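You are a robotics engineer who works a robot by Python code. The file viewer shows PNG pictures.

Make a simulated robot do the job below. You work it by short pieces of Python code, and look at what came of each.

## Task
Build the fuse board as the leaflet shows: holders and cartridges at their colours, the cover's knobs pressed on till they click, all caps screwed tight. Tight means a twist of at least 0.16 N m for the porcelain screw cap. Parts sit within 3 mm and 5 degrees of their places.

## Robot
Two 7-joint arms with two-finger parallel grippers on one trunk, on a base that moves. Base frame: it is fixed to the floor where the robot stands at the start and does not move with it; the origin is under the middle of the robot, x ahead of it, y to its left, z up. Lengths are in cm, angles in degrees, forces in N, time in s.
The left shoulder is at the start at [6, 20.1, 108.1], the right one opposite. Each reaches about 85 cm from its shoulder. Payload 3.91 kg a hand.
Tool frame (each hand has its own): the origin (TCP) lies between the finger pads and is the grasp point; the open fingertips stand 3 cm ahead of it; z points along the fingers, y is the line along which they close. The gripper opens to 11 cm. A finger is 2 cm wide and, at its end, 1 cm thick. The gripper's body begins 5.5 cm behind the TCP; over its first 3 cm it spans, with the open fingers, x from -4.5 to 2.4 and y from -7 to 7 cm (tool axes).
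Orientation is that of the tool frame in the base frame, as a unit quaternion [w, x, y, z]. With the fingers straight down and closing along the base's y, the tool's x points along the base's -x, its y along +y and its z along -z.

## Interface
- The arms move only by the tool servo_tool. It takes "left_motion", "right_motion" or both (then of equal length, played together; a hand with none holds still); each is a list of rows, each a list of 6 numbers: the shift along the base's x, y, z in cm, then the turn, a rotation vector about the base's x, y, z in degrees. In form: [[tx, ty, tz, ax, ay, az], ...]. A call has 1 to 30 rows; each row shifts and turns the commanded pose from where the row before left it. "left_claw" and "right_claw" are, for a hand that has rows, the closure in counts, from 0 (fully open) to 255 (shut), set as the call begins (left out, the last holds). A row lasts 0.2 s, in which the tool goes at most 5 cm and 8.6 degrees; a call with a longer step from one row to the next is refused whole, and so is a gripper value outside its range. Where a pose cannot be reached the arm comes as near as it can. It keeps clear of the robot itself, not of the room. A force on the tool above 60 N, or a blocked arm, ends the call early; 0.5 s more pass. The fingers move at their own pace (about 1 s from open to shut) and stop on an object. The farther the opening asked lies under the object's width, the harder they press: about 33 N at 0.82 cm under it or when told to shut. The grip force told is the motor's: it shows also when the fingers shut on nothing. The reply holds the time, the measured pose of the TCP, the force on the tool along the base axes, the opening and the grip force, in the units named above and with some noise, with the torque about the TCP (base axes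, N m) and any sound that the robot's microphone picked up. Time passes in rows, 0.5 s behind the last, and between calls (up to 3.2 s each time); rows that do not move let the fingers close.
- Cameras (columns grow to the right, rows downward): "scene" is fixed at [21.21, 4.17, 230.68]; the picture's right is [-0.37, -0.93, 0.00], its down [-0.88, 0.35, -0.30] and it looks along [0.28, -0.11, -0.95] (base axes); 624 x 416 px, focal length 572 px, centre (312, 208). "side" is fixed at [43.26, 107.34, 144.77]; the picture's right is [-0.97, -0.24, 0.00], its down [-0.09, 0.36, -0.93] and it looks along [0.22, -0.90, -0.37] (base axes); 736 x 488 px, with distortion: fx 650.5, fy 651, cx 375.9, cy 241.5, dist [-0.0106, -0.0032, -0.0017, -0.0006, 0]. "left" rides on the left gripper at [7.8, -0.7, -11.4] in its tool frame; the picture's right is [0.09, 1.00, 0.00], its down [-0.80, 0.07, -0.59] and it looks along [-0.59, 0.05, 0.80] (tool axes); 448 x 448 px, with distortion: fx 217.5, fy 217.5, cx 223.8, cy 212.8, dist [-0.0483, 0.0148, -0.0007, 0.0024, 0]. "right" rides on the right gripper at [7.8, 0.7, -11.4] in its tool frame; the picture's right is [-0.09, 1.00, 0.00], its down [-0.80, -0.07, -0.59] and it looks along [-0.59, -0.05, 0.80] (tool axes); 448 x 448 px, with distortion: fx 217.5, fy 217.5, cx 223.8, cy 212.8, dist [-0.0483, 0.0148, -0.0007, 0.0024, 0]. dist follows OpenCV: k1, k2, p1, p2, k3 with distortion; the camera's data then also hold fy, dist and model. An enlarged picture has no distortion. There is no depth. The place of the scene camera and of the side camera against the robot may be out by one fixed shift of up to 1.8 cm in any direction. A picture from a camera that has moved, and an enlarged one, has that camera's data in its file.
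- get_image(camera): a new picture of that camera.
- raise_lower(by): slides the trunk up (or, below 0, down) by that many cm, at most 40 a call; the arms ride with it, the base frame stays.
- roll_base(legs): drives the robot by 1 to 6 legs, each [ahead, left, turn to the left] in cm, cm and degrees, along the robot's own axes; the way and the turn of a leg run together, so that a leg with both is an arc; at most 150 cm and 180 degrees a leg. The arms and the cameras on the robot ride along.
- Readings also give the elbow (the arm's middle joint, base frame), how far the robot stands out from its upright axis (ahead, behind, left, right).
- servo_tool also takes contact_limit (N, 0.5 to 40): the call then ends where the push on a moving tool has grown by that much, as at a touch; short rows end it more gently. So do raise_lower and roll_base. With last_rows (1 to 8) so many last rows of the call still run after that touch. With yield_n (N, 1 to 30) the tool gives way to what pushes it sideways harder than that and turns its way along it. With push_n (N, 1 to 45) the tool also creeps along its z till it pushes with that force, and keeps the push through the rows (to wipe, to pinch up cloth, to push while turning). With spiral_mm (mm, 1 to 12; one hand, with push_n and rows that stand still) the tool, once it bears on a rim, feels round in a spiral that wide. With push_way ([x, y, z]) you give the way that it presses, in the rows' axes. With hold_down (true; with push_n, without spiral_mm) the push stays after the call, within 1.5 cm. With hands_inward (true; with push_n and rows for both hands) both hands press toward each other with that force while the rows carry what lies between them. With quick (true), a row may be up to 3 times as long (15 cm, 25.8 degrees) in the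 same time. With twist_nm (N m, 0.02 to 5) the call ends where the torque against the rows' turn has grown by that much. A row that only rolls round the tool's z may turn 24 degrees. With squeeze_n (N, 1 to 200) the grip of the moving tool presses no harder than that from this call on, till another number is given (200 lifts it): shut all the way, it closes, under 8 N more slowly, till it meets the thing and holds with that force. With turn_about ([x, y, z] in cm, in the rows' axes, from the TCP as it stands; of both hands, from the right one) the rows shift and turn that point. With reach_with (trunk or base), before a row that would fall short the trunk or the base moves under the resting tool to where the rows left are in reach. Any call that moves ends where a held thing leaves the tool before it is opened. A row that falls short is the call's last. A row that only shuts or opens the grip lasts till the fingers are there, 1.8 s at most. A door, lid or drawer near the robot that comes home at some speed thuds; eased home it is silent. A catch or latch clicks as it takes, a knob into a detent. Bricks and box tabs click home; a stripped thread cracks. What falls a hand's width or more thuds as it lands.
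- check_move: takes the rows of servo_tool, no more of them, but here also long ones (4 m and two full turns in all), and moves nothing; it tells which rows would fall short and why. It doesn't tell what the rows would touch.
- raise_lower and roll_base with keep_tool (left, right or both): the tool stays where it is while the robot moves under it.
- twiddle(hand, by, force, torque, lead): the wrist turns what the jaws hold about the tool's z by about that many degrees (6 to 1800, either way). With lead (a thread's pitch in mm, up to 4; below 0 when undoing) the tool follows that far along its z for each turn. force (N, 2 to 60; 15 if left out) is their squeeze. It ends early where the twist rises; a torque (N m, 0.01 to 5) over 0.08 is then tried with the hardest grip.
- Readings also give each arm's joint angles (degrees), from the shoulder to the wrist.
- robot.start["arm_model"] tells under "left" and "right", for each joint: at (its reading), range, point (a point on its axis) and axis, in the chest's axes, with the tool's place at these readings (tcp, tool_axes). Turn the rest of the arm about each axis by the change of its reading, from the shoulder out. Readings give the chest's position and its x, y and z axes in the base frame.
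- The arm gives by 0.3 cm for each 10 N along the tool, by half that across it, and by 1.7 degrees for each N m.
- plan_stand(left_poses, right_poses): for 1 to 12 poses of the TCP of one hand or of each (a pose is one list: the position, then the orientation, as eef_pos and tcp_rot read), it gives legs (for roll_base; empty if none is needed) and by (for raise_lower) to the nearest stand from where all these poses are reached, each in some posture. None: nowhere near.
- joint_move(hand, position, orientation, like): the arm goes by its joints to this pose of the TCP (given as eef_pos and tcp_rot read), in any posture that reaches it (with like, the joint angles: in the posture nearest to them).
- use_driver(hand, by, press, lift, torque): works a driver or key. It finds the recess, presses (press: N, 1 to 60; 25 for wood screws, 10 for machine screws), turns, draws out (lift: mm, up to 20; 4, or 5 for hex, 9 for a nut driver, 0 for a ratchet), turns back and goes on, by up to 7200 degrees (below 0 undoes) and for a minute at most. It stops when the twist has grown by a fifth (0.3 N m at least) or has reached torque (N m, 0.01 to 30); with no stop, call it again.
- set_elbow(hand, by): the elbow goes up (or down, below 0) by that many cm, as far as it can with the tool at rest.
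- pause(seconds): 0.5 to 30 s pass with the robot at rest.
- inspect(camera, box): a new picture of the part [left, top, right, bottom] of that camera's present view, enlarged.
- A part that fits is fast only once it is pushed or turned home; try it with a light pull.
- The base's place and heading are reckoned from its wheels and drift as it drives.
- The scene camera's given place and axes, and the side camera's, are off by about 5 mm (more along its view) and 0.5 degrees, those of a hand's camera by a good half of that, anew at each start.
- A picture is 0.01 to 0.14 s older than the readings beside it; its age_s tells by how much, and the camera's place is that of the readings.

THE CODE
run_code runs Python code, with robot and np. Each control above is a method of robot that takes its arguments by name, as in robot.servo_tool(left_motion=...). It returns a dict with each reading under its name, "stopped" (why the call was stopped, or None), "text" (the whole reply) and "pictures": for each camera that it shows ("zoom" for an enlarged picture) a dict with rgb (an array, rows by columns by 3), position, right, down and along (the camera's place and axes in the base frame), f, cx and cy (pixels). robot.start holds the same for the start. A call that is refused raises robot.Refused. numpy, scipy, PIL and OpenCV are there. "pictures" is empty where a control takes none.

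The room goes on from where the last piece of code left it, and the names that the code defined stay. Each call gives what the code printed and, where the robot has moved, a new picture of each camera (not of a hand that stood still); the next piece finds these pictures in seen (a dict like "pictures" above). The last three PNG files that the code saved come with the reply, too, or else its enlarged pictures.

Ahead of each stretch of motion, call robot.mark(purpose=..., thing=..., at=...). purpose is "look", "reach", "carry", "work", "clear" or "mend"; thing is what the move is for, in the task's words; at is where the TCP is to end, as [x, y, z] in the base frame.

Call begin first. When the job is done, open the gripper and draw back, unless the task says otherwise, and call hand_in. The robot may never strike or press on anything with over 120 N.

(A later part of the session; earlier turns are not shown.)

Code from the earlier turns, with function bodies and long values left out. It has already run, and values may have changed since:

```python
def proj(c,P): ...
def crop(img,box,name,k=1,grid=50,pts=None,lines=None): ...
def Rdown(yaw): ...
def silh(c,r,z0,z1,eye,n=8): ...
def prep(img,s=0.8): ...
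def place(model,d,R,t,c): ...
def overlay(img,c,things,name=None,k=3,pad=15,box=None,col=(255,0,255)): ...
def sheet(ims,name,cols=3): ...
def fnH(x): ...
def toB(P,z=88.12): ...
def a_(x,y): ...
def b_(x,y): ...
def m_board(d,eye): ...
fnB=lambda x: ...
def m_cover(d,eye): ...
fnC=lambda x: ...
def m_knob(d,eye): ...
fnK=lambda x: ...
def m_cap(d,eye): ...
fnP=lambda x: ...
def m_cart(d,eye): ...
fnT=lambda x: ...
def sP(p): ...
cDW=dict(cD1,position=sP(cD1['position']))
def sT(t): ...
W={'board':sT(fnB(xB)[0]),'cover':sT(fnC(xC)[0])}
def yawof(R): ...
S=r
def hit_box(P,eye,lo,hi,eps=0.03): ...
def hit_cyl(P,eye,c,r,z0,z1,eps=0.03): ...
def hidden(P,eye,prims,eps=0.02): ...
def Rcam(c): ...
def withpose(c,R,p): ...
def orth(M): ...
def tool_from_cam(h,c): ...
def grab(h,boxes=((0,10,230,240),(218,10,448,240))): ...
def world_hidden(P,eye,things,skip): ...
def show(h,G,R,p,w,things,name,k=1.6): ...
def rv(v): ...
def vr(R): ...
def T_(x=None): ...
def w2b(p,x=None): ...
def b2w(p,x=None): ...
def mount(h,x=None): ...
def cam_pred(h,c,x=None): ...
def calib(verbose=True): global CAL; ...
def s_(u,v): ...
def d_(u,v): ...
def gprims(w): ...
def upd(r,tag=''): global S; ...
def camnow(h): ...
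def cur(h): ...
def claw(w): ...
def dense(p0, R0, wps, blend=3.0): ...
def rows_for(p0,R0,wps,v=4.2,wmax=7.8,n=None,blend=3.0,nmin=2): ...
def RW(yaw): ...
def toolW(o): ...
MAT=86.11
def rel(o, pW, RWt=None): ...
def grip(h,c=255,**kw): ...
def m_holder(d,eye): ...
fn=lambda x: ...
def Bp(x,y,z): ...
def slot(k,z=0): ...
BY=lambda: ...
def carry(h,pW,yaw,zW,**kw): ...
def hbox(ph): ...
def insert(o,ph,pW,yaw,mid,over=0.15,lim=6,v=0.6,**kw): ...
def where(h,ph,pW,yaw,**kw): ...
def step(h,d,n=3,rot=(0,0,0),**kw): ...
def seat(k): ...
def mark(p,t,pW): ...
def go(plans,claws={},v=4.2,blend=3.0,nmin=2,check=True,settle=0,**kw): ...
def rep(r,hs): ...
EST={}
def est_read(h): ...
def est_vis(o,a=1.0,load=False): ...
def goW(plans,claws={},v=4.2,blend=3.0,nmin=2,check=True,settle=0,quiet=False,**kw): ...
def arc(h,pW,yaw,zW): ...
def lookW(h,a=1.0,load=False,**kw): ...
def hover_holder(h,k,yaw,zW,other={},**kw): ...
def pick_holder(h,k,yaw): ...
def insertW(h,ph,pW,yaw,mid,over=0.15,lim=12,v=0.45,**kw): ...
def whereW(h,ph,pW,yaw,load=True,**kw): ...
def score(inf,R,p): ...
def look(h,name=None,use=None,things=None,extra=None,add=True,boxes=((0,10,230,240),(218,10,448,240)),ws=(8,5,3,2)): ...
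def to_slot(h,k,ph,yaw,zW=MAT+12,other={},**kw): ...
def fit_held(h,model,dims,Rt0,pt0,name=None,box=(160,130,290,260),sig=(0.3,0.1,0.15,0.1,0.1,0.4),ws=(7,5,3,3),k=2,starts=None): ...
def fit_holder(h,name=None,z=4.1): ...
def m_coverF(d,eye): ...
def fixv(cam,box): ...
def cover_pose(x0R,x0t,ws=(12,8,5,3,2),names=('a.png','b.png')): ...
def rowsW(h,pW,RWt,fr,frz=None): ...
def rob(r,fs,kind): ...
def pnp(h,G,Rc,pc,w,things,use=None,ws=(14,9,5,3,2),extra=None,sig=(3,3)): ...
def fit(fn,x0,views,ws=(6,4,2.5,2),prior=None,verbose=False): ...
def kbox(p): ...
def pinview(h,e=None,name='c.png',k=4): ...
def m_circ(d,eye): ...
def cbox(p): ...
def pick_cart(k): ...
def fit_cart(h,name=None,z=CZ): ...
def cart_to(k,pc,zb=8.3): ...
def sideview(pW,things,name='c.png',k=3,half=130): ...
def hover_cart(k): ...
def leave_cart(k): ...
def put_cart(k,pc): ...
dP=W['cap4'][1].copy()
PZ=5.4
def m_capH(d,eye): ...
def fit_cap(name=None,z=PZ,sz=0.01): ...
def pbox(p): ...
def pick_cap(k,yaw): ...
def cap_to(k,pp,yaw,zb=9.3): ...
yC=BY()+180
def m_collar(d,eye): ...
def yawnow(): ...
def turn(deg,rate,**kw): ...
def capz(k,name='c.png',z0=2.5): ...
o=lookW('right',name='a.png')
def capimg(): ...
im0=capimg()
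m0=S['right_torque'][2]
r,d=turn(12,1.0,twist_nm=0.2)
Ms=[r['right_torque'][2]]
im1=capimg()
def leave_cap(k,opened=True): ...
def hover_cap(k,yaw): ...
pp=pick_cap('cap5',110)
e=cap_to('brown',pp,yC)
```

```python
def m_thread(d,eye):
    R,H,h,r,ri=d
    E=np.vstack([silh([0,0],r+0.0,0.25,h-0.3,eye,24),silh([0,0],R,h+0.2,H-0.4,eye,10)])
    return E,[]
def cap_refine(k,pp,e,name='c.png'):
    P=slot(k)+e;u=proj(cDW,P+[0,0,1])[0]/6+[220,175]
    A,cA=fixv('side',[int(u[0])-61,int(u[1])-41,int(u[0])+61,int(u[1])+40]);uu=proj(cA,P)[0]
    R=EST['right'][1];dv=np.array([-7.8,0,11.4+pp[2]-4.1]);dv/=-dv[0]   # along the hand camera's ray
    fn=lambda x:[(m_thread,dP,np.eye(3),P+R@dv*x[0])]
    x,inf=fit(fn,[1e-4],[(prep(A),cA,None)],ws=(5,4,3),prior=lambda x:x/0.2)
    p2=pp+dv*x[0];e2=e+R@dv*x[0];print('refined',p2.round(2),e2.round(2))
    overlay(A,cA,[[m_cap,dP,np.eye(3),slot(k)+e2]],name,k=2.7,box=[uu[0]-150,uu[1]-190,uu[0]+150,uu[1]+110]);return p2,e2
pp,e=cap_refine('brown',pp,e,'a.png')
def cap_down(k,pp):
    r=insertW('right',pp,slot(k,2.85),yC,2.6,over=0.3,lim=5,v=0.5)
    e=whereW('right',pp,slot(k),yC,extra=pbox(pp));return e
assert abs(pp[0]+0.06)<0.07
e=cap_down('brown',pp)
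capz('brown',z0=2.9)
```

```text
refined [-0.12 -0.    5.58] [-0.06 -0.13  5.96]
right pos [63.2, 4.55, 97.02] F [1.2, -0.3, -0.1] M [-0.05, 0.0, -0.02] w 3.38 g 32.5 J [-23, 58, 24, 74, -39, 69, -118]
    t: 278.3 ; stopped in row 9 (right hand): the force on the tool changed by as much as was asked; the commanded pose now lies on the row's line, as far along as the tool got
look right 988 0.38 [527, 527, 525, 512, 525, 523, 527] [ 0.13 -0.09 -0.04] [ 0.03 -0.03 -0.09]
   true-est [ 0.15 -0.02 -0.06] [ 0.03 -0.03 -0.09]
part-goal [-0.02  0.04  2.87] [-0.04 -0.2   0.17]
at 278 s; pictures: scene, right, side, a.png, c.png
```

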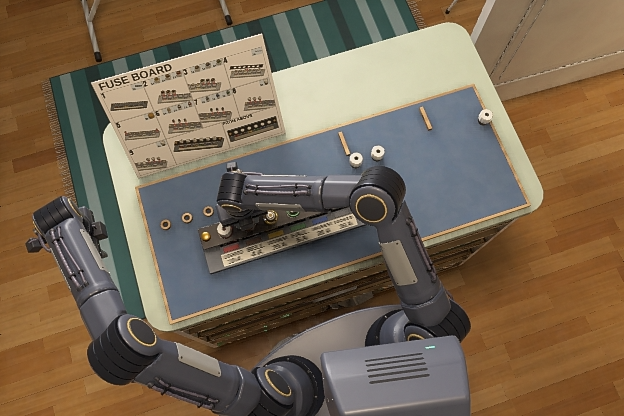

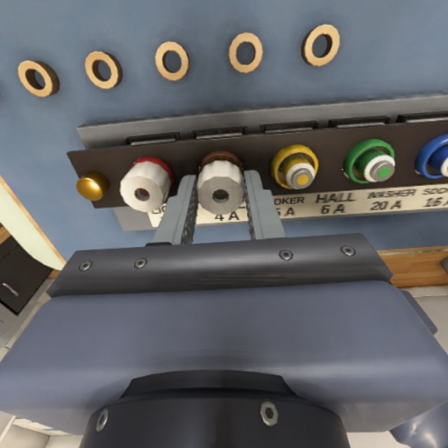

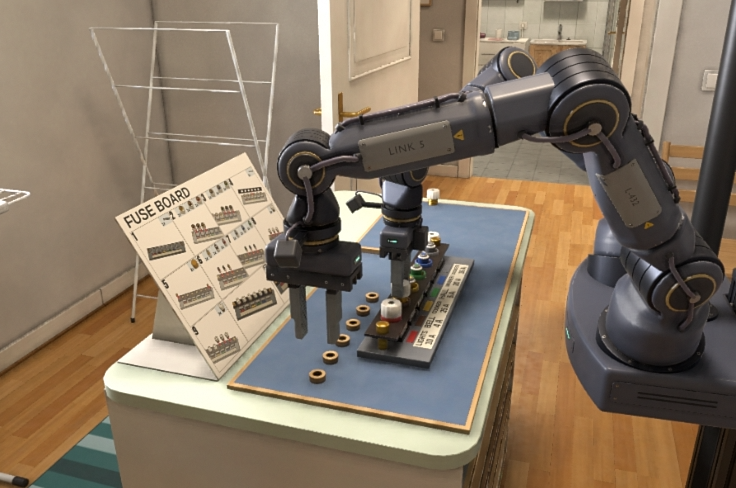

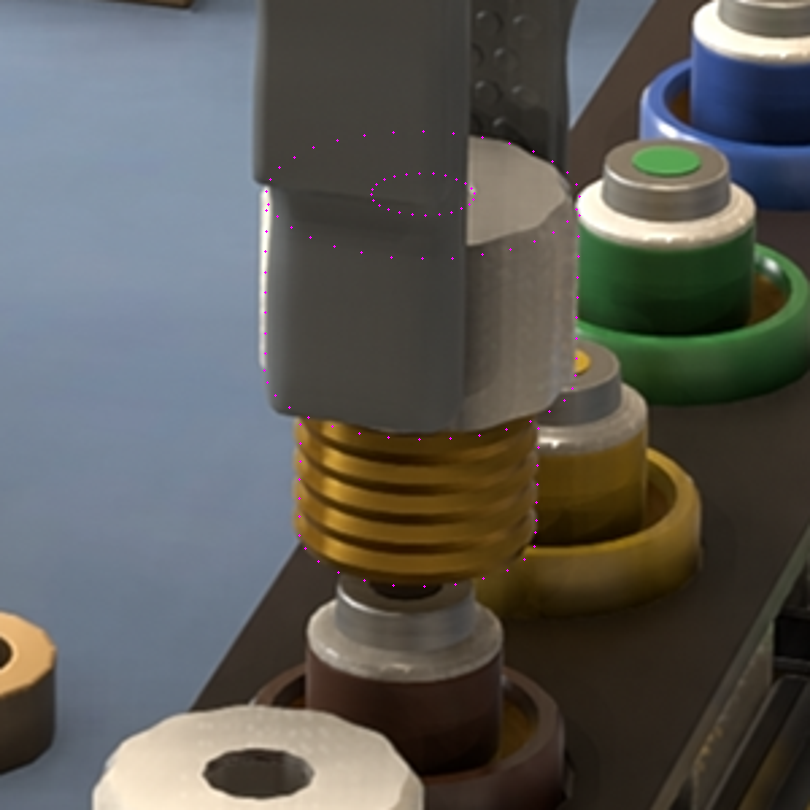

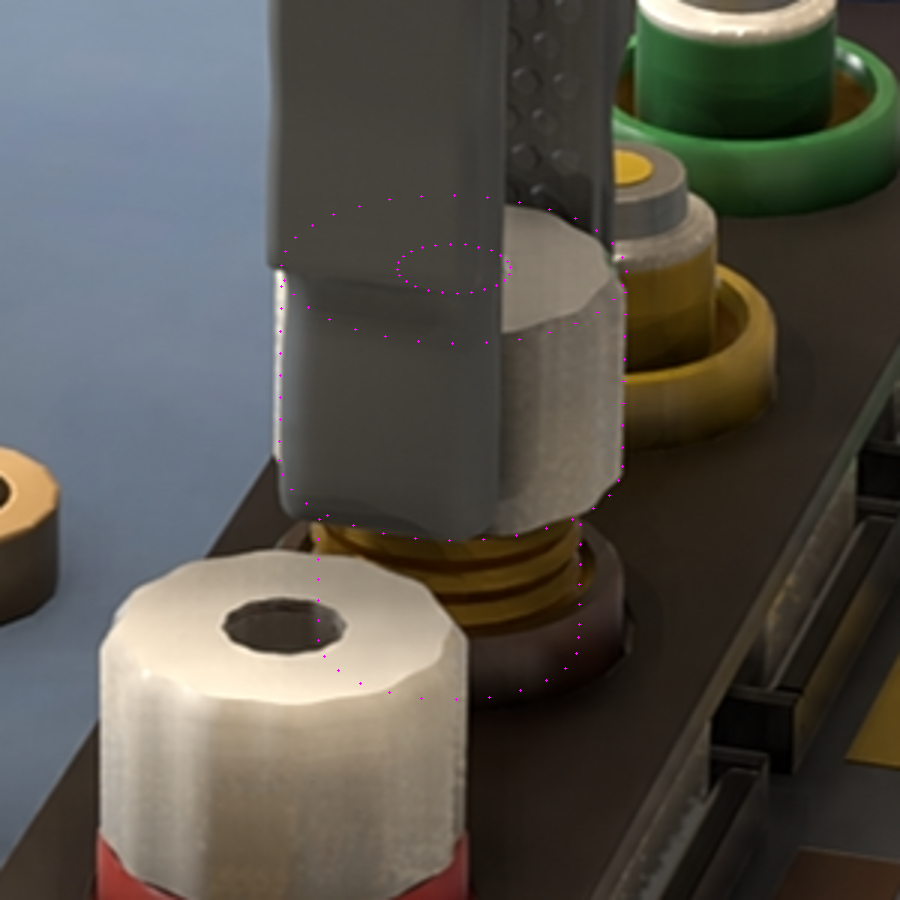

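```python
def start_cap(k,deg=200):
    mark('work','screw cap',slot(k,2+5.45))
    d=slot(k)-EST['right'][0];d[2]=0;d=T_()[0]@np.clip(d,-0.12,0.12);print('centre by',d.round(2))
    ax=T_()[0]@np.array([0,0,-1.]);n=int(np.ceil(deg/13));z0=toolW(look('right',extra=pbox(pp),add=False))[0][2]
    rows=[[round(float(v),4) for v in np.r_[d,ax*5]]]+[[0,0,0]+[round(float(v),4) for v in ax*(deg-5)/n]]*n
    r=upd(robot.servo_tool(right_motion=rows,push_n=3,twist_nm=0.12));rep(r,['right']);est_read('right')
    o=lookW('right',load=True,extra=pbox(pp));p=toolW(o)[0];print('tool-slot',(p-slot(k)).round(2),'sank',round(z0-p[2],2))
    return r,z0-p[2]
def finish_cap(k):
    r=upd(robot.twiddle(hand='right',by=1200,force=15,torque=0.23,lead=3.6));rep(r,['right']);est_read('right')
    o=lookW('right');print('tool-slot',(toolW(o)[0]-slot(k)).round(2),'yaw',round(yawnow()))
    capz(k,z0=1.88);return r
r,s_=start_cap('brown')
assert not r['stopped'] and s_>0.08
r=finish_cap('brown')
```

```text
centre by [-0.06 -0.04 -0.  ]
look right 984 0.39 [507, 507, 521, 508, 523, 508, 507] [ 0.13 -0.09 -0.04] [ 0.03 -0.03 -0.09]
right pos [63.28, 4.58, 96.69] F [1.0, -0.9, 2.7] M [-0.01, -0.02, 0.01] w 3.38 g 32.9 J [-48, 58, -19, 74, 0, 61, 59]
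    t: 282.1
look right 1045 0.37 [596, 596, 588, 583, 599, 588, 587] [-0.08  0.03 -0.01] [0.01 0.02 0.09]
   true-est [-0.08  0.05  0.02] [0.01 0.02 0.09]
tool-slot [-0.1   0.09  8.27] sank 0.19
right pos [63.23, 4.63, 96.09] F [-0.3, -0.7, -0.1] M [0.01, 0.01, 0.01] w 5.18 g 0.1 J [-38, 57, -2, 74, -16, 62, 14]
    t: 350.2 ; fingers rolled: 867.0 ; strokes: 8 ; stopped: the twist at the wrist rose to the torque asked for
look right 908 0.41 [449, 448, 454, 431, 454, 435, 448] [-0.06  0.05 -0.08] [ 0.03  0.01 -0.02]
   true-est [-0.07  0.01 -0.08] [ 0.03  0.01 -0.02]
tool-slot [-0.14  0.04  7.55] yaw 32
at 350 s; pictures: scene, right, side, c.png
```

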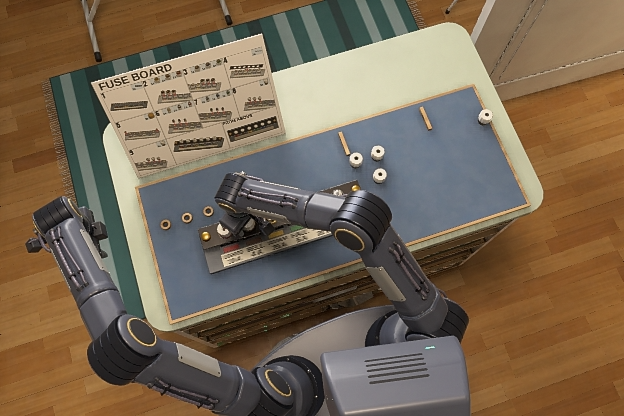

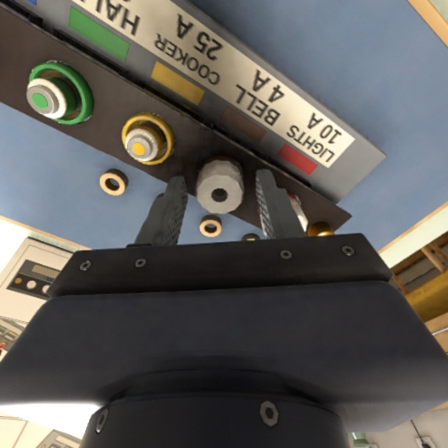

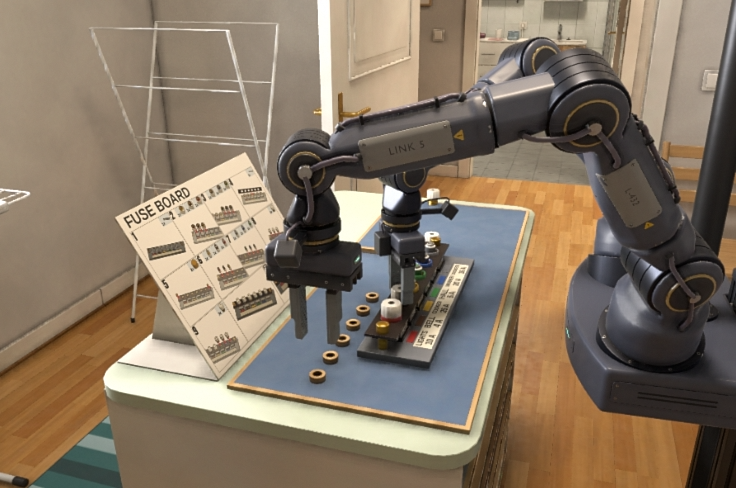

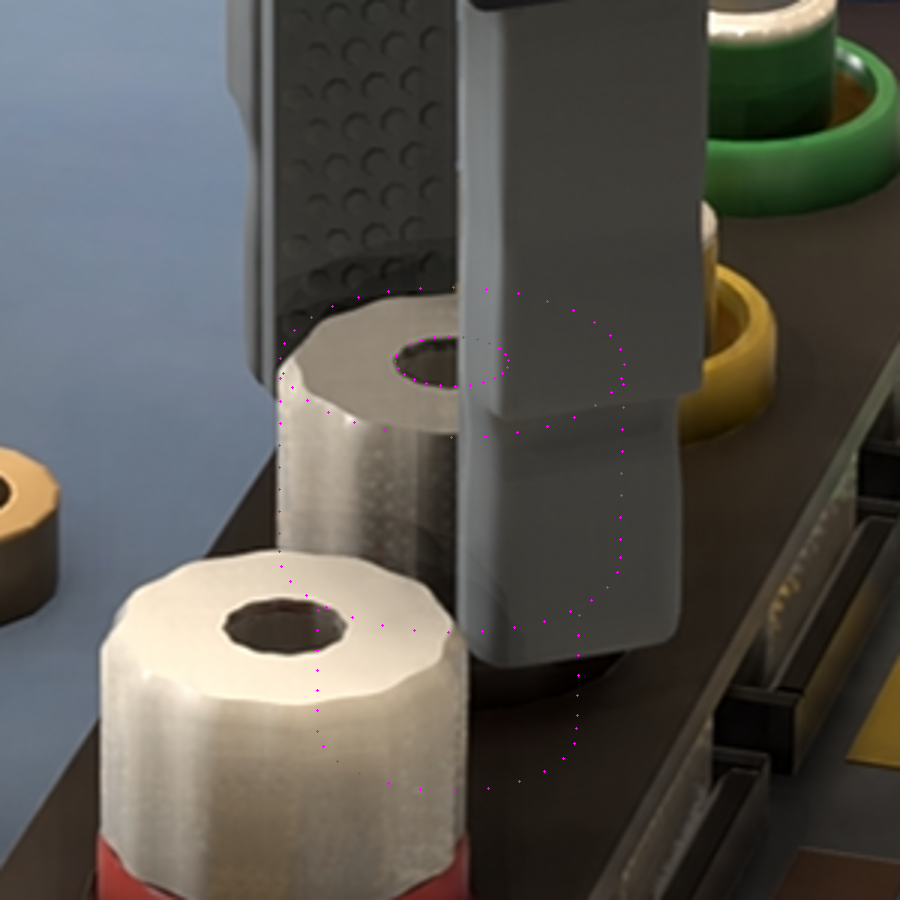

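```python
def fetch_cap(prev,cap,k,yaw):
    global pp
    leave_cap(prev);hover_cap(cap,yaw);pp=pick_cap(cap,yaw)
    e=cap_to(k,pp,yC);pp,e=cap_refine(k,pp,e);return e
e=fetch_cap('brown','cap6','yellow',85)
```

```text
look right 901 0.4 [450, 450, 465, 441, 462, 449, 460] [-0.06  0.05 -0.05] [ 0.01  0.01 -0.02]
   true-est [-0.07  0.01 -0.04] [ 0.01  0.01 -0.02]
right pos [68.95, -66.17, 95.15] F [0.0, -0.6, 0.0] M [-0.03, 0.04, 0.03] w 4.8 g 0.1 J [38, 57, 3, 27, -18, 84, -122]
    t: 355.2
look right 96 0.2 [60, 60, 59, 60, 62, 54, 59] [ 0.17  0.15 -0.21] [-0.  0.  0.]
   true-est [ 0.32  0.05 -0.22] [0.32 0.41 0.31]
[0.32 0.05 8.08]
right pos [68.76, -66.16, 92.36] F [0.3, 1.0, 0.4] M [-0.01, -0.03, -0.01] w 4.8 g 0.1 J [39, 58, 3, 31, -18, 79, -122]
    t: 356.3
look right 96 0.35 [53, 53, 53, 53, 51, 53, 54] [ 0.12 -0.06 -0.05] [-0.  0.  0.]
   true-est [0.07 0.01 0.05] [0.28 0.01 0.36]
tool-cap [0.07 0.01 5.45]
right pos [68.75, -66.12, 92.36] F [-0.4, -0.4, 1.0] M [0.01, -0.01, 0.01] w 3.38 g 33.2 J [39, 57, 3, 32, -18, 79, -121]
    t: 357.5
held [ 0.09 -0.02 -0.   -0.04 -0.02 -0.  ] 91 0.63 [47, 46, 46]
in hand [ 0.09 -0.02  5.45]
right pos [62.71, -1.42, 100.08] F [-0.2, 0.3, -0.8] M [0.01, 0.01, -0.02] w 3.38 g 33.0 J [-18, 49, 24, 83, -37, 69, -121]
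    t: 363.0
look right 1369 0.37 [713, 714, 722, 697, 715, 711, 713] [ 0.   -0.05  0.04] [ 0.   -0.02 -0.04]
   true-est [-0.15  0.05  0.13] [ 0.31 -0.09 -0.62]
part-goal [-0.14  0.08  6.13] [ 0.31 -0.09 -0.62]
refined [ 0.05 -0.02  5.53] [-0.18  0.08  6.06]
at 363 s; pictures: scene, right, side, b.png, a.png, c.png
```

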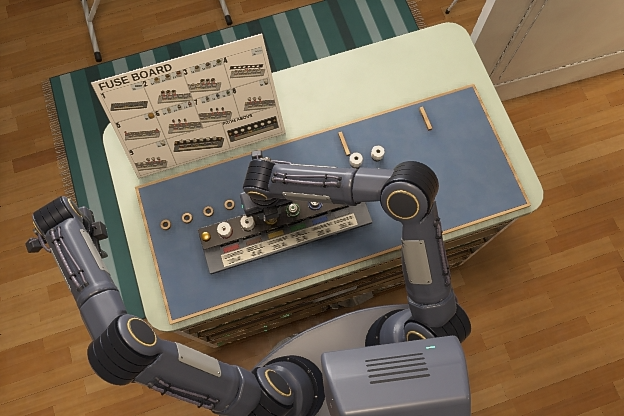

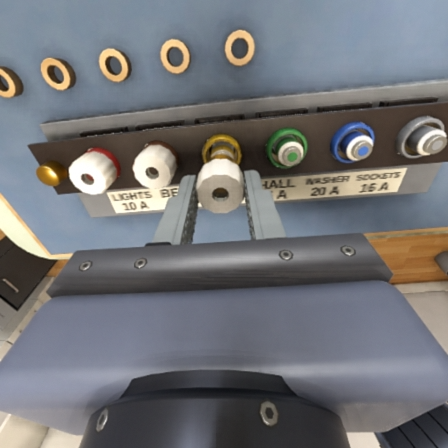

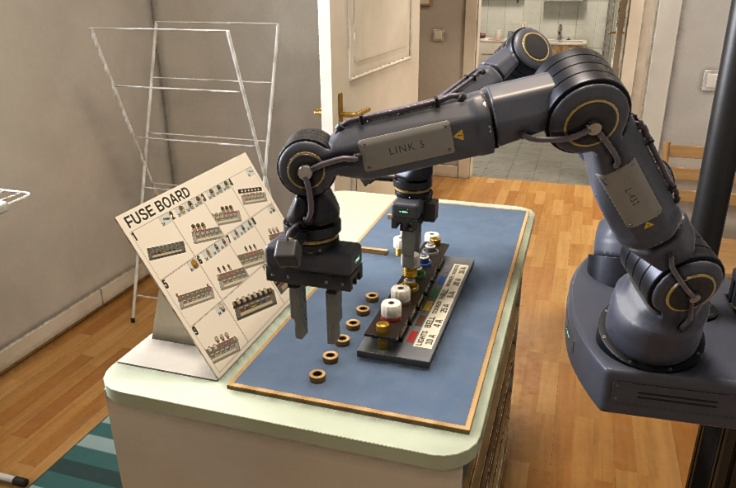

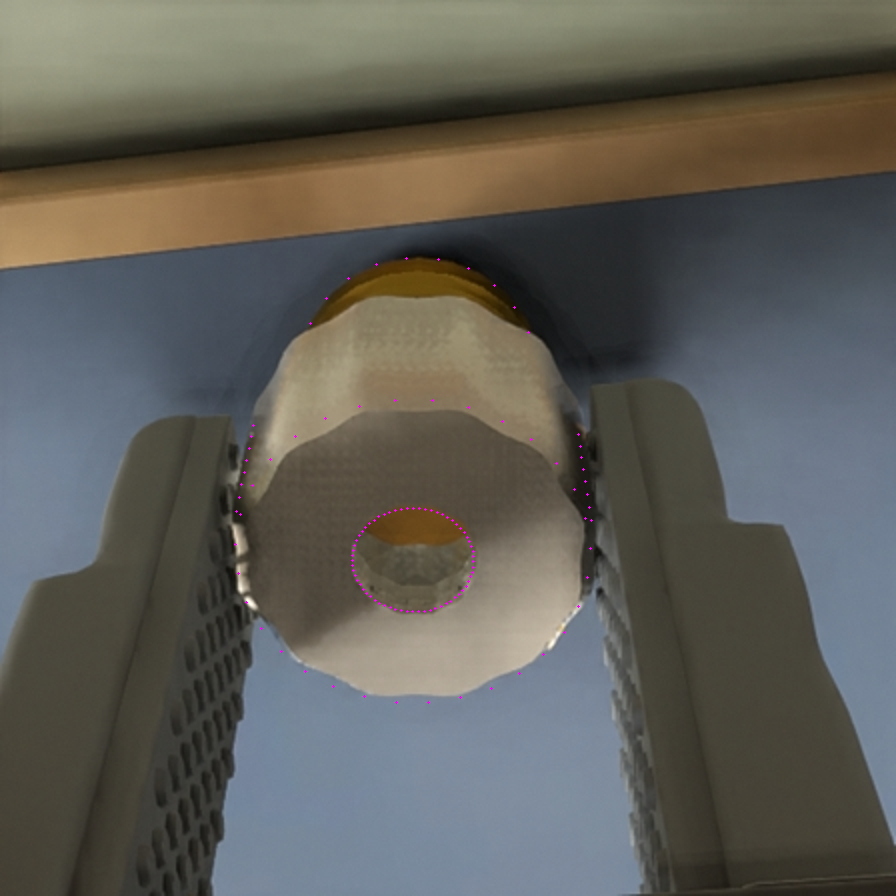

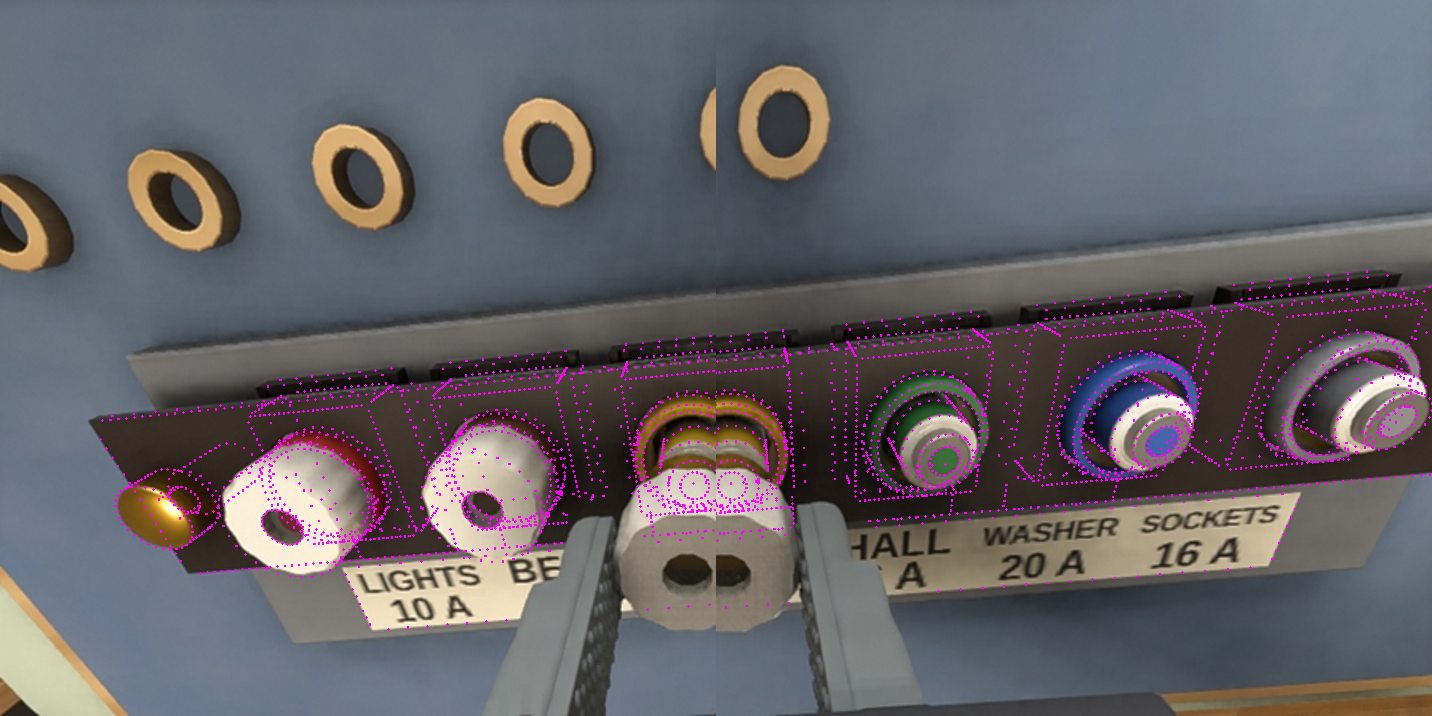

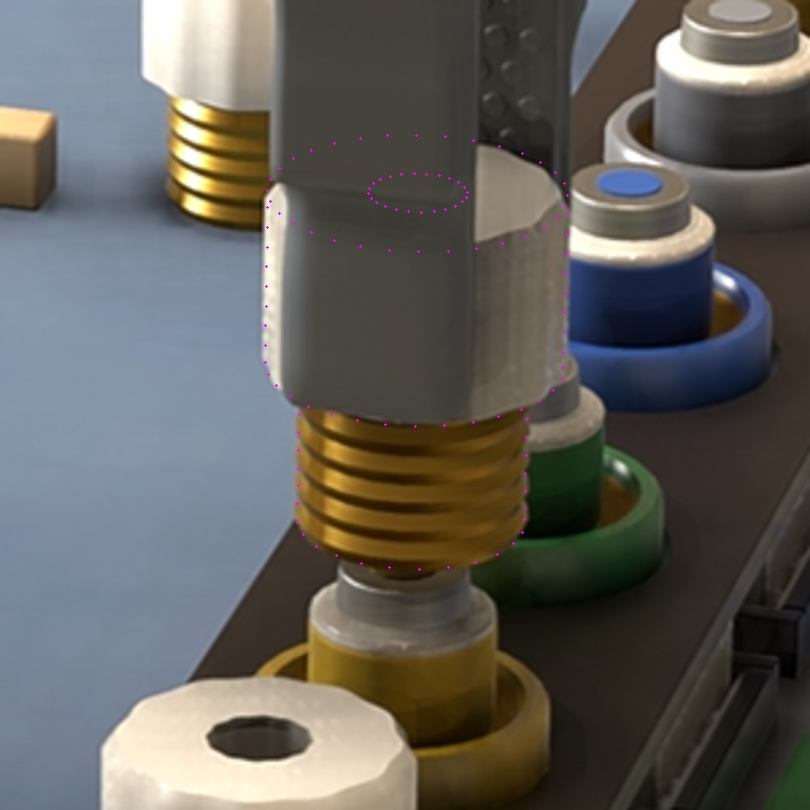

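```python
def cap_down(k,pp):
    R=Rdown(yC);off=(W['c_'+k][3]-slot(k))*[0.5,0.5,0]
    goW({'right':[(slot(k,5.45)+off-R@pp,R,0.15),(slot(k,4.5)+off-R@pp,None,0.2),(slot(k,3.8)-R@pp,None,0.2),(slot(k,2.6)-R@pp,None)]},v=0.5,contact_limit=5,check=False)
    return whereW('right',pp,slot(k),yC,extra=pbox(pp))
def screw(k):
    e=cap_down(k,pp)
    if e[2]>3.05: capz(k,z0=e[2]);raise RuntimeError('not down')
    r,s_=start_cap(k,180)
    assert not r['stopped'] and s_>0.05
    return finish_cap(k)
r=screw('yellow')
```

```text
right pos [62.81, -1.59, 96.99] F [0.6, -0.3, -0.7] M [0.0, -0.02, -0.01] w 3.37 g 33.1 J [-17, 51, 23, 84, -39, 65, -120]
    t: 365.4 ; stopped in row 9 (right hand): the force on the tool changed by as much as was asked; the commanded pose now lies on the row's line, as far along as the tool got
look right 1121 0.38 [561, 560, 533, 538, 517, 560, 568] [ 0.17 -0.04  0.06] [ 0.07 -0.02  0.03]
   true-est [0.13 0.04 0.01] [ 0.07 -0.02  0.03]
part-goal [ 0.07 -0.03  2.95] [-0.03 -0.44  0.4 ]
centre by [0.03 0.04 0.  ]
look right 1139 0.4 [557, 557, 560, 536, 559, 558, 557] [ 0.16 -0.04  0.05] [ 0.07 -0.03  0.04]
right pos [62.96, -1.44, 96.75] F [2.4, 0.4, 3.6] M [-0.04, -0.01, 0.02] w 3.37 g 33.0 J [-42, 50, -17, 84, -5, 56, 37]
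    t: 368.8
look right 1360 0.37 [710, 709, 611, 707, 718, 709, 707] [ 0.01 -0.    0.07] [ 0.06  0.02 -0.03]
   true-est [-0.05 -0.03  0.05] [ 0.06  0.02 -0.03]
tool-slot [-0.07 -0.06  8.31] sank 0.17
right pos [62.86, -1.34, 96.07] F [-0.3, 0.8, 0.2] M [0.02, 0.01, 0.03] w 5.28 g 0.0 J [-42, 51, -17, 84, -4, 56, 58]
    t: 436.4 ; fingers rolled: 883.0 ; strokes: 8 ; stopped: the twist at the wrist rose to the torque asked for
look right 991 0.33 [544, 544, 543, 539, 541, 540, 542] [-0.03 -0.04  0.15] [ 0.01  0.01 -0.02]
   true-est [-0.06  0.    0.03] [ 0.01  0.01 -0.02]
tool-slot [-0.15  0.13  7.51] yaw -26
at 436 s; pictures: scene, right, side, c.png
```

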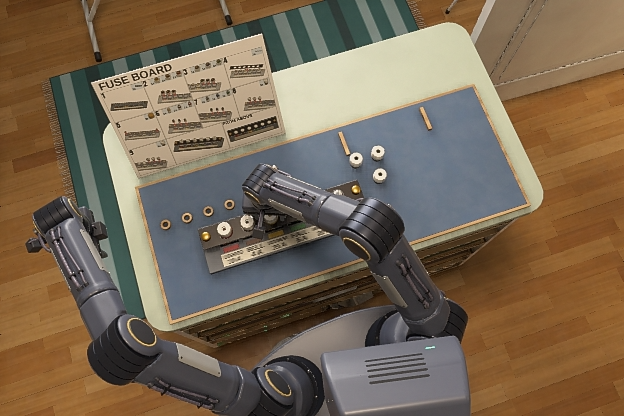

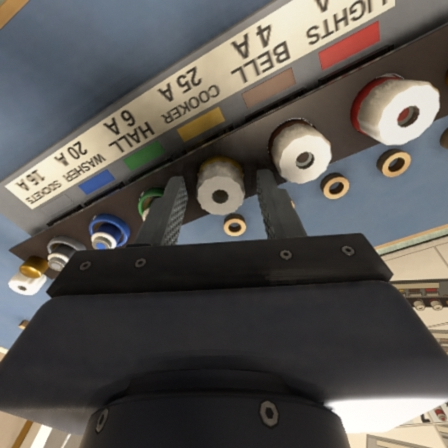

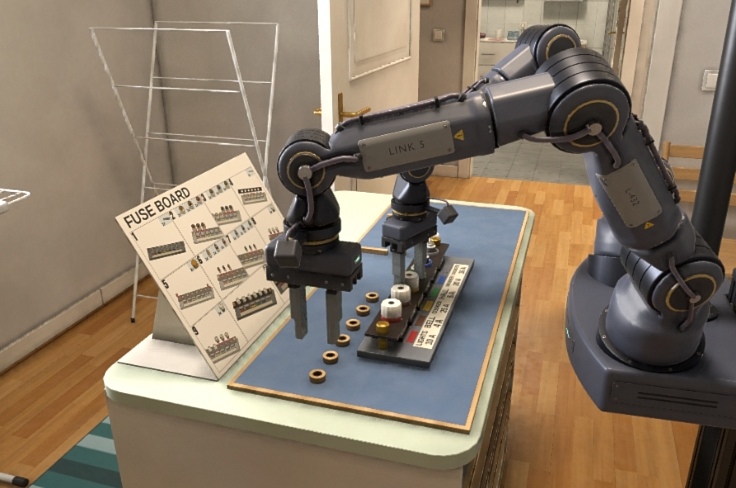

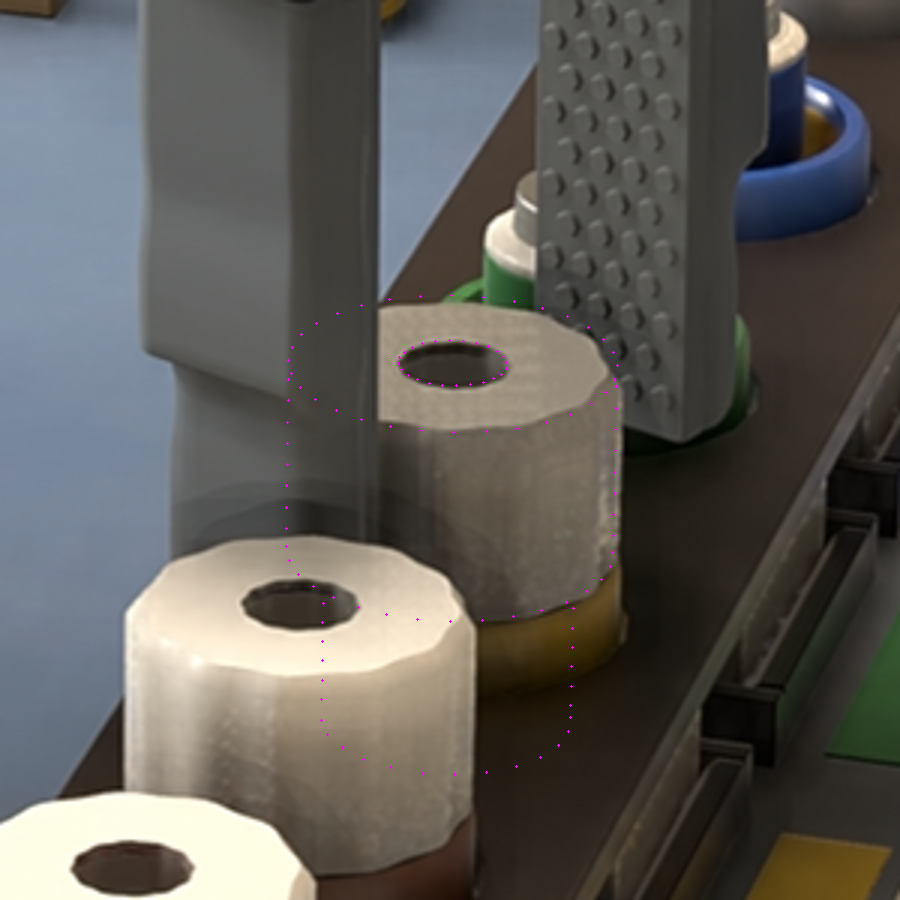

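```python
e=fetch_cap('yellow','cap2','green',80)
```

```text
look right 1016 0.35 [560, 560, 563, 556, 560, 560, 560] [-0.03 -0.04  0.15] [ 0.03  0.03 -0.03]
   true-est [-0.06 -0.    0.04] [ 0.03  0.03 -0.03]
right pos [69.94, -34.61, 95.14] F [0.0, -0.5, -0.3] M [0.03, 0.02, 0.03] w 4.77 g 0.1 J [8, 40, 2, 80, -24, 60, -76]
    t: 440.2
look right 280 0.26 [172, 172, 177, 166, 171, 171, 172] [ 0.02 -0.03 -0.02] [-0.01 -0.    0.01]
   true-est [ 0.14 -0.11 -0.03] [0.11 0.05 0.22]
[ 0.14 -0.11  8.27]
right pos [69.7, -34.47, 92.32] F [0.3, -0.1, 0.0] M [-0.06, -0.01, 0.01] w 4.77 g 0.0 J [9, 42, 1, 82, -25, 56, -75]
    t: 442.0
look right 211 0.27 [123, 123, 126, 124, 124, 123, 124] [-0.03 -0.06 -0.1 ] [-0.   -0.    0.01]
   true-est [ 0.05 -0.02  0.08] [-0.    0.11  0.24]
tool-cap [ 0.05 -0.02  5.48]
right pos [69.78, -34.3, 92.31] F [0.1, 0.3, 0.9] M [0.01, 0.02, -0.01] w 3.38 g 33.0 J [9, 42, 1, 82, -25, 56, -75]
    t: 443.2
held [ 0.11 -0.03  0.   -0.02 -0.02 -0.  ] 91 0.62 [49, 48, 48]
in hand [ 0.11 -0.03  5.48]
right pos [62.34, -7.41, 99.96] F [0.2, -0.2, -0.2] M [0.02, 0.02, 0.04] w 3.38 g 32.9 J [-10, 43, 25, 90, -37, 66, -126]
    t: 447.5
look right 1344 0.38 [732, 732, 737, 717, 734, 727, 734] [ 0.09  0.09 -0.  ] [ 0.05 -0.01  0.  ]
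   true-est [ 0.12  0.08 -0.06] [ 0.2  -0.07 -0.16]
part-goal [0.13 0.1  5.94] [ 0.2  -0.07 -0.16]
refined [ 0.06 -0.03  5.55] [0.08 0.1  5.86]
at 448 s; pictures: scene, right, side, b.png, a.png, c.png
```

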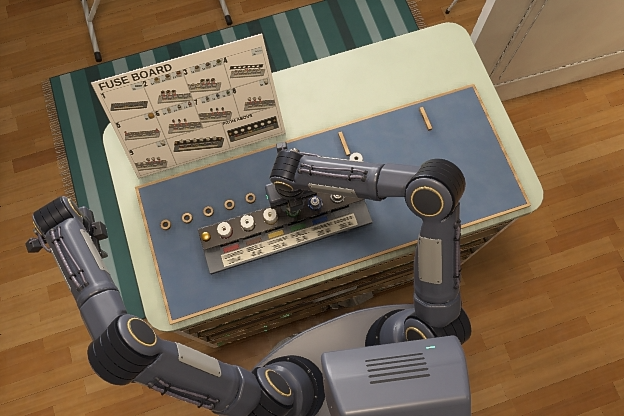

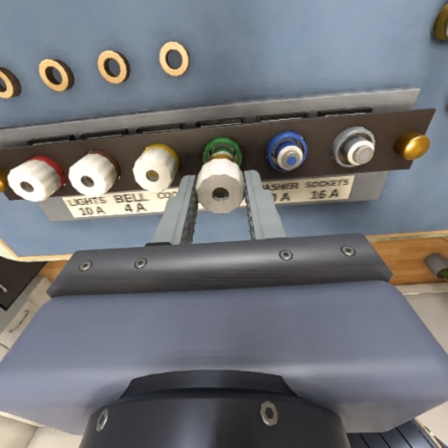

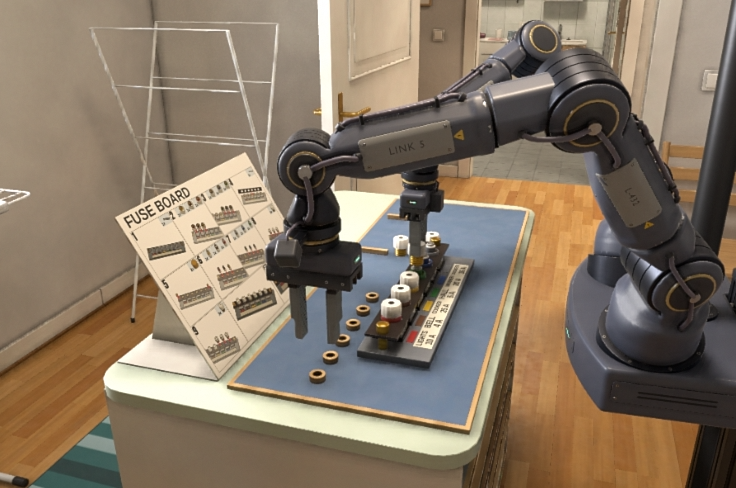

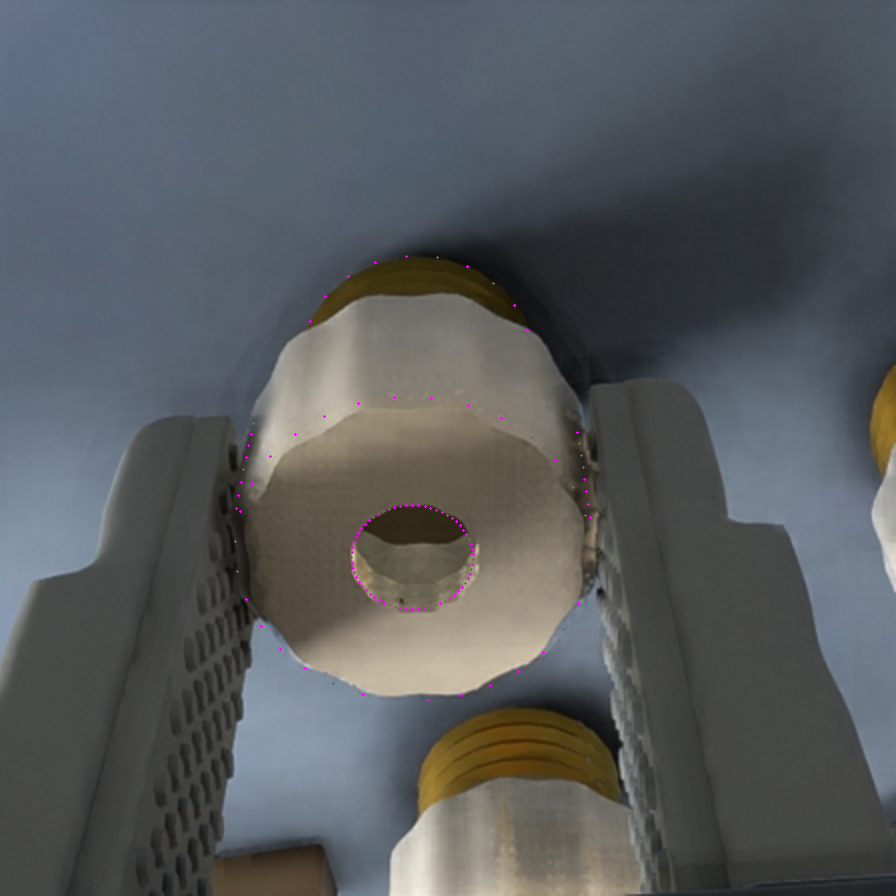

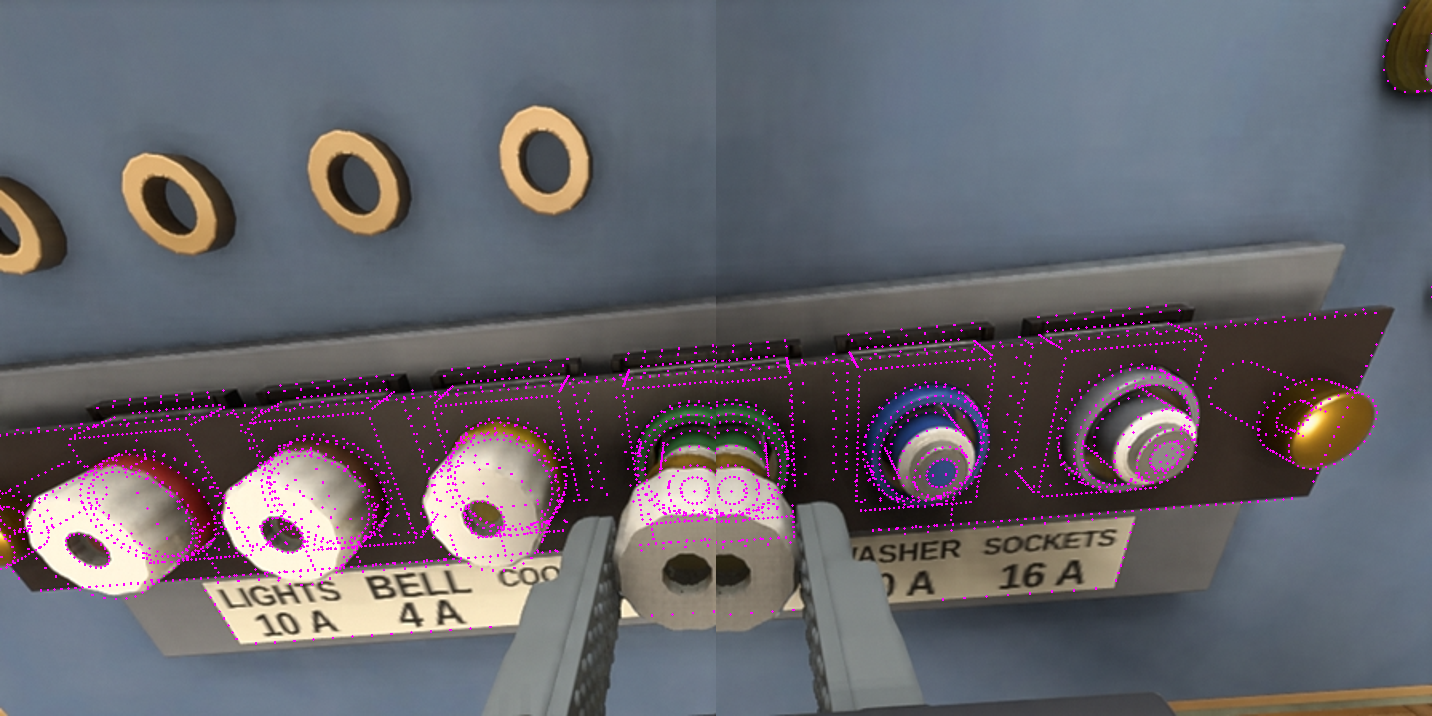

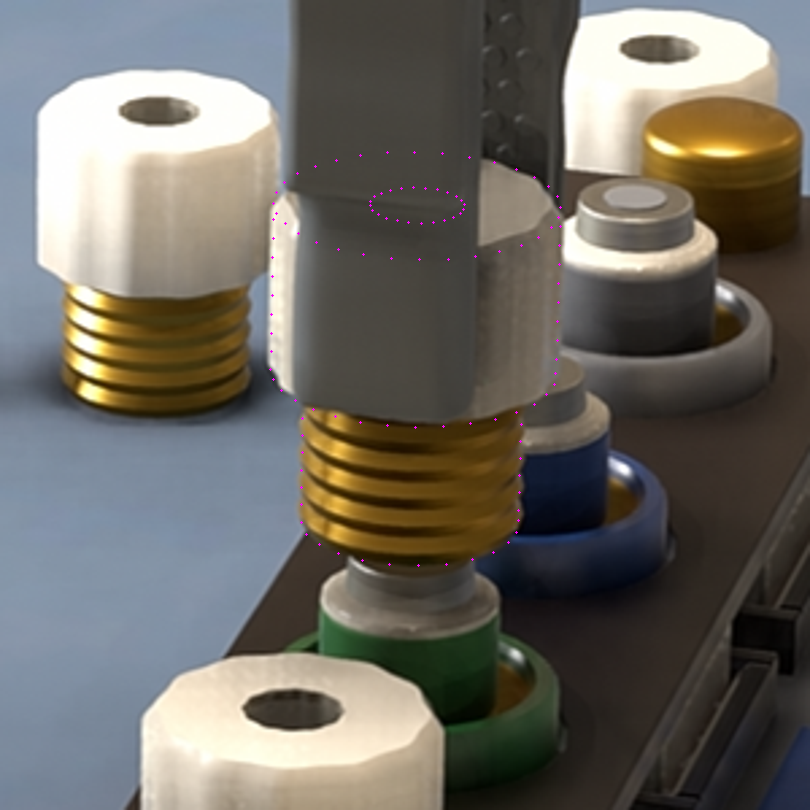

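```python
r=screw('green')
print(r['text'] if isinstance(r,dict) else r)
```

```text
right pos [62.39, -7.47, 96.95] F [-0.2, 0.6, -1.4] M [0.04, 0.0, 0.0] w 3.38 g 32.8 J [-10, 45, 24, 92, -39, 63, -124]
    t: 449.9 ; stopped in row 8 (right hand): the force on the tool changed by as much as was asked; the commanded pose now lies on the row's line, as far along as the tool got
look right 1176 0.39 [589, 589, 598, 576, 598, 587, 593] [0.14 0.04 0.02] [ 0.   -0.03 -0.04]
   true-est [ 0.13  0.04 -0.01] [ 0.   -0.03 -0.04]
part-goal [-0.01 -0.01  2.89] [-0.2   0.26 -0.13]
centre by [0.04 0.03 0.  ]
look right 1170 0.39 [580, 580, 596, 576, 595, 579, 579] [0.14 0.04 0.02] [-0.   -0.03 -0.04]
right pos [62.55, -7.47, 96.78] F [4.2, 0.6, 2.5] M [-0.05, -0.21, 0.01] w 3.38 g 33.0 J [-38, 44, -17, 92, -8, 53, 33]
    t: 453.3
look right 1287 0.41 [633, 633, 331, 626, 547, 628, 631] [-0.08 -0.03  0.09] [-0.02  0.03  0.09]
   true-est [-0.08 -0.02  0.03] [-0.02  0.03  0.09]
tool-slot [-0.07 -0.06  8.29] sank 0.16
right pos [62.49, -7.35, 96.14] F [-0.1, -0.5, -0.3] M [-0.02, 0.0, -0.01] w 5.27 g 0.0 J [-40, 46, -22, 92, -4, 53, 51]
    t: 521.2 ; fingers rolled: 894.0 ; strokes: 8 ; stopped: the twist at the wrist rose to the torque asked for
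look right 923 0.46 [396, 396, 398, 390, 395, 394, 394] [-0.03 -0.    0.02] [ 0.06  0.03 -0.08]
   true-est [-0.02  0.01  0.  ] [ 0.06  0.03 -0.08]
tool-slot [-0.06  0.08  7.65] yaw -25
t: 521.2
left_eef_pos: [67.45, 38.03, 105.75]
left_tcp_rot: [0.0, 0.732, 0.682, -0.003]
left_wrist_force: [0.0, 0.6, -1.1]
left_mean force: [0.09, 0.0, 0.12]
left_torque: [0.02, 0.02, 0.02]
left_grip_width: 3.39
left_grasp_force: 0.0
left_joint angles: [21.3, 30.6, 4.8, 67.0, -21.9, 77.3, -107.3]
left_elbow: [37.45, 30.91, 133.14]
right_eef_pos: [62.49, -7.35, 96.14]
right_tcp_rot: [-0.003, 0.215, 0.977, -0.001]
right_wrist_force: [-0.1, -0.5, -0.3]
right_mean force: [-0.27, -0.11, -0.3]
right_torque: [-0.02, 0.0, -0.01]
right_grip_width: 5.27
right_grasp_force: 0.0
right_joint angles: [-40.4, 46.0, -21.7, 91.5, -3.6, 53.2, 51.0]
right_elbow: [40.1, -18.4, 135.64]
trunk travel left (down, up): [-52.5, 6.5]
robot x, y, heading: [15.59, -4.87, 0.1]
stands out: [57.6, 28.7, 53.4, 29.8]
chest position: [15.71, -4.85, 107.99]
chest axes: [[1.0, -0.0014, -0.0022], [0.0014, 1.0, -0.0011], [0.0022, 0.0011, 1.0]]
fingers rolled: 894.0
strokes: 8
stopped: the twist at the wrist rose to the torque asked for
at 521 s; pictures: scene, right, side, c.png
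```

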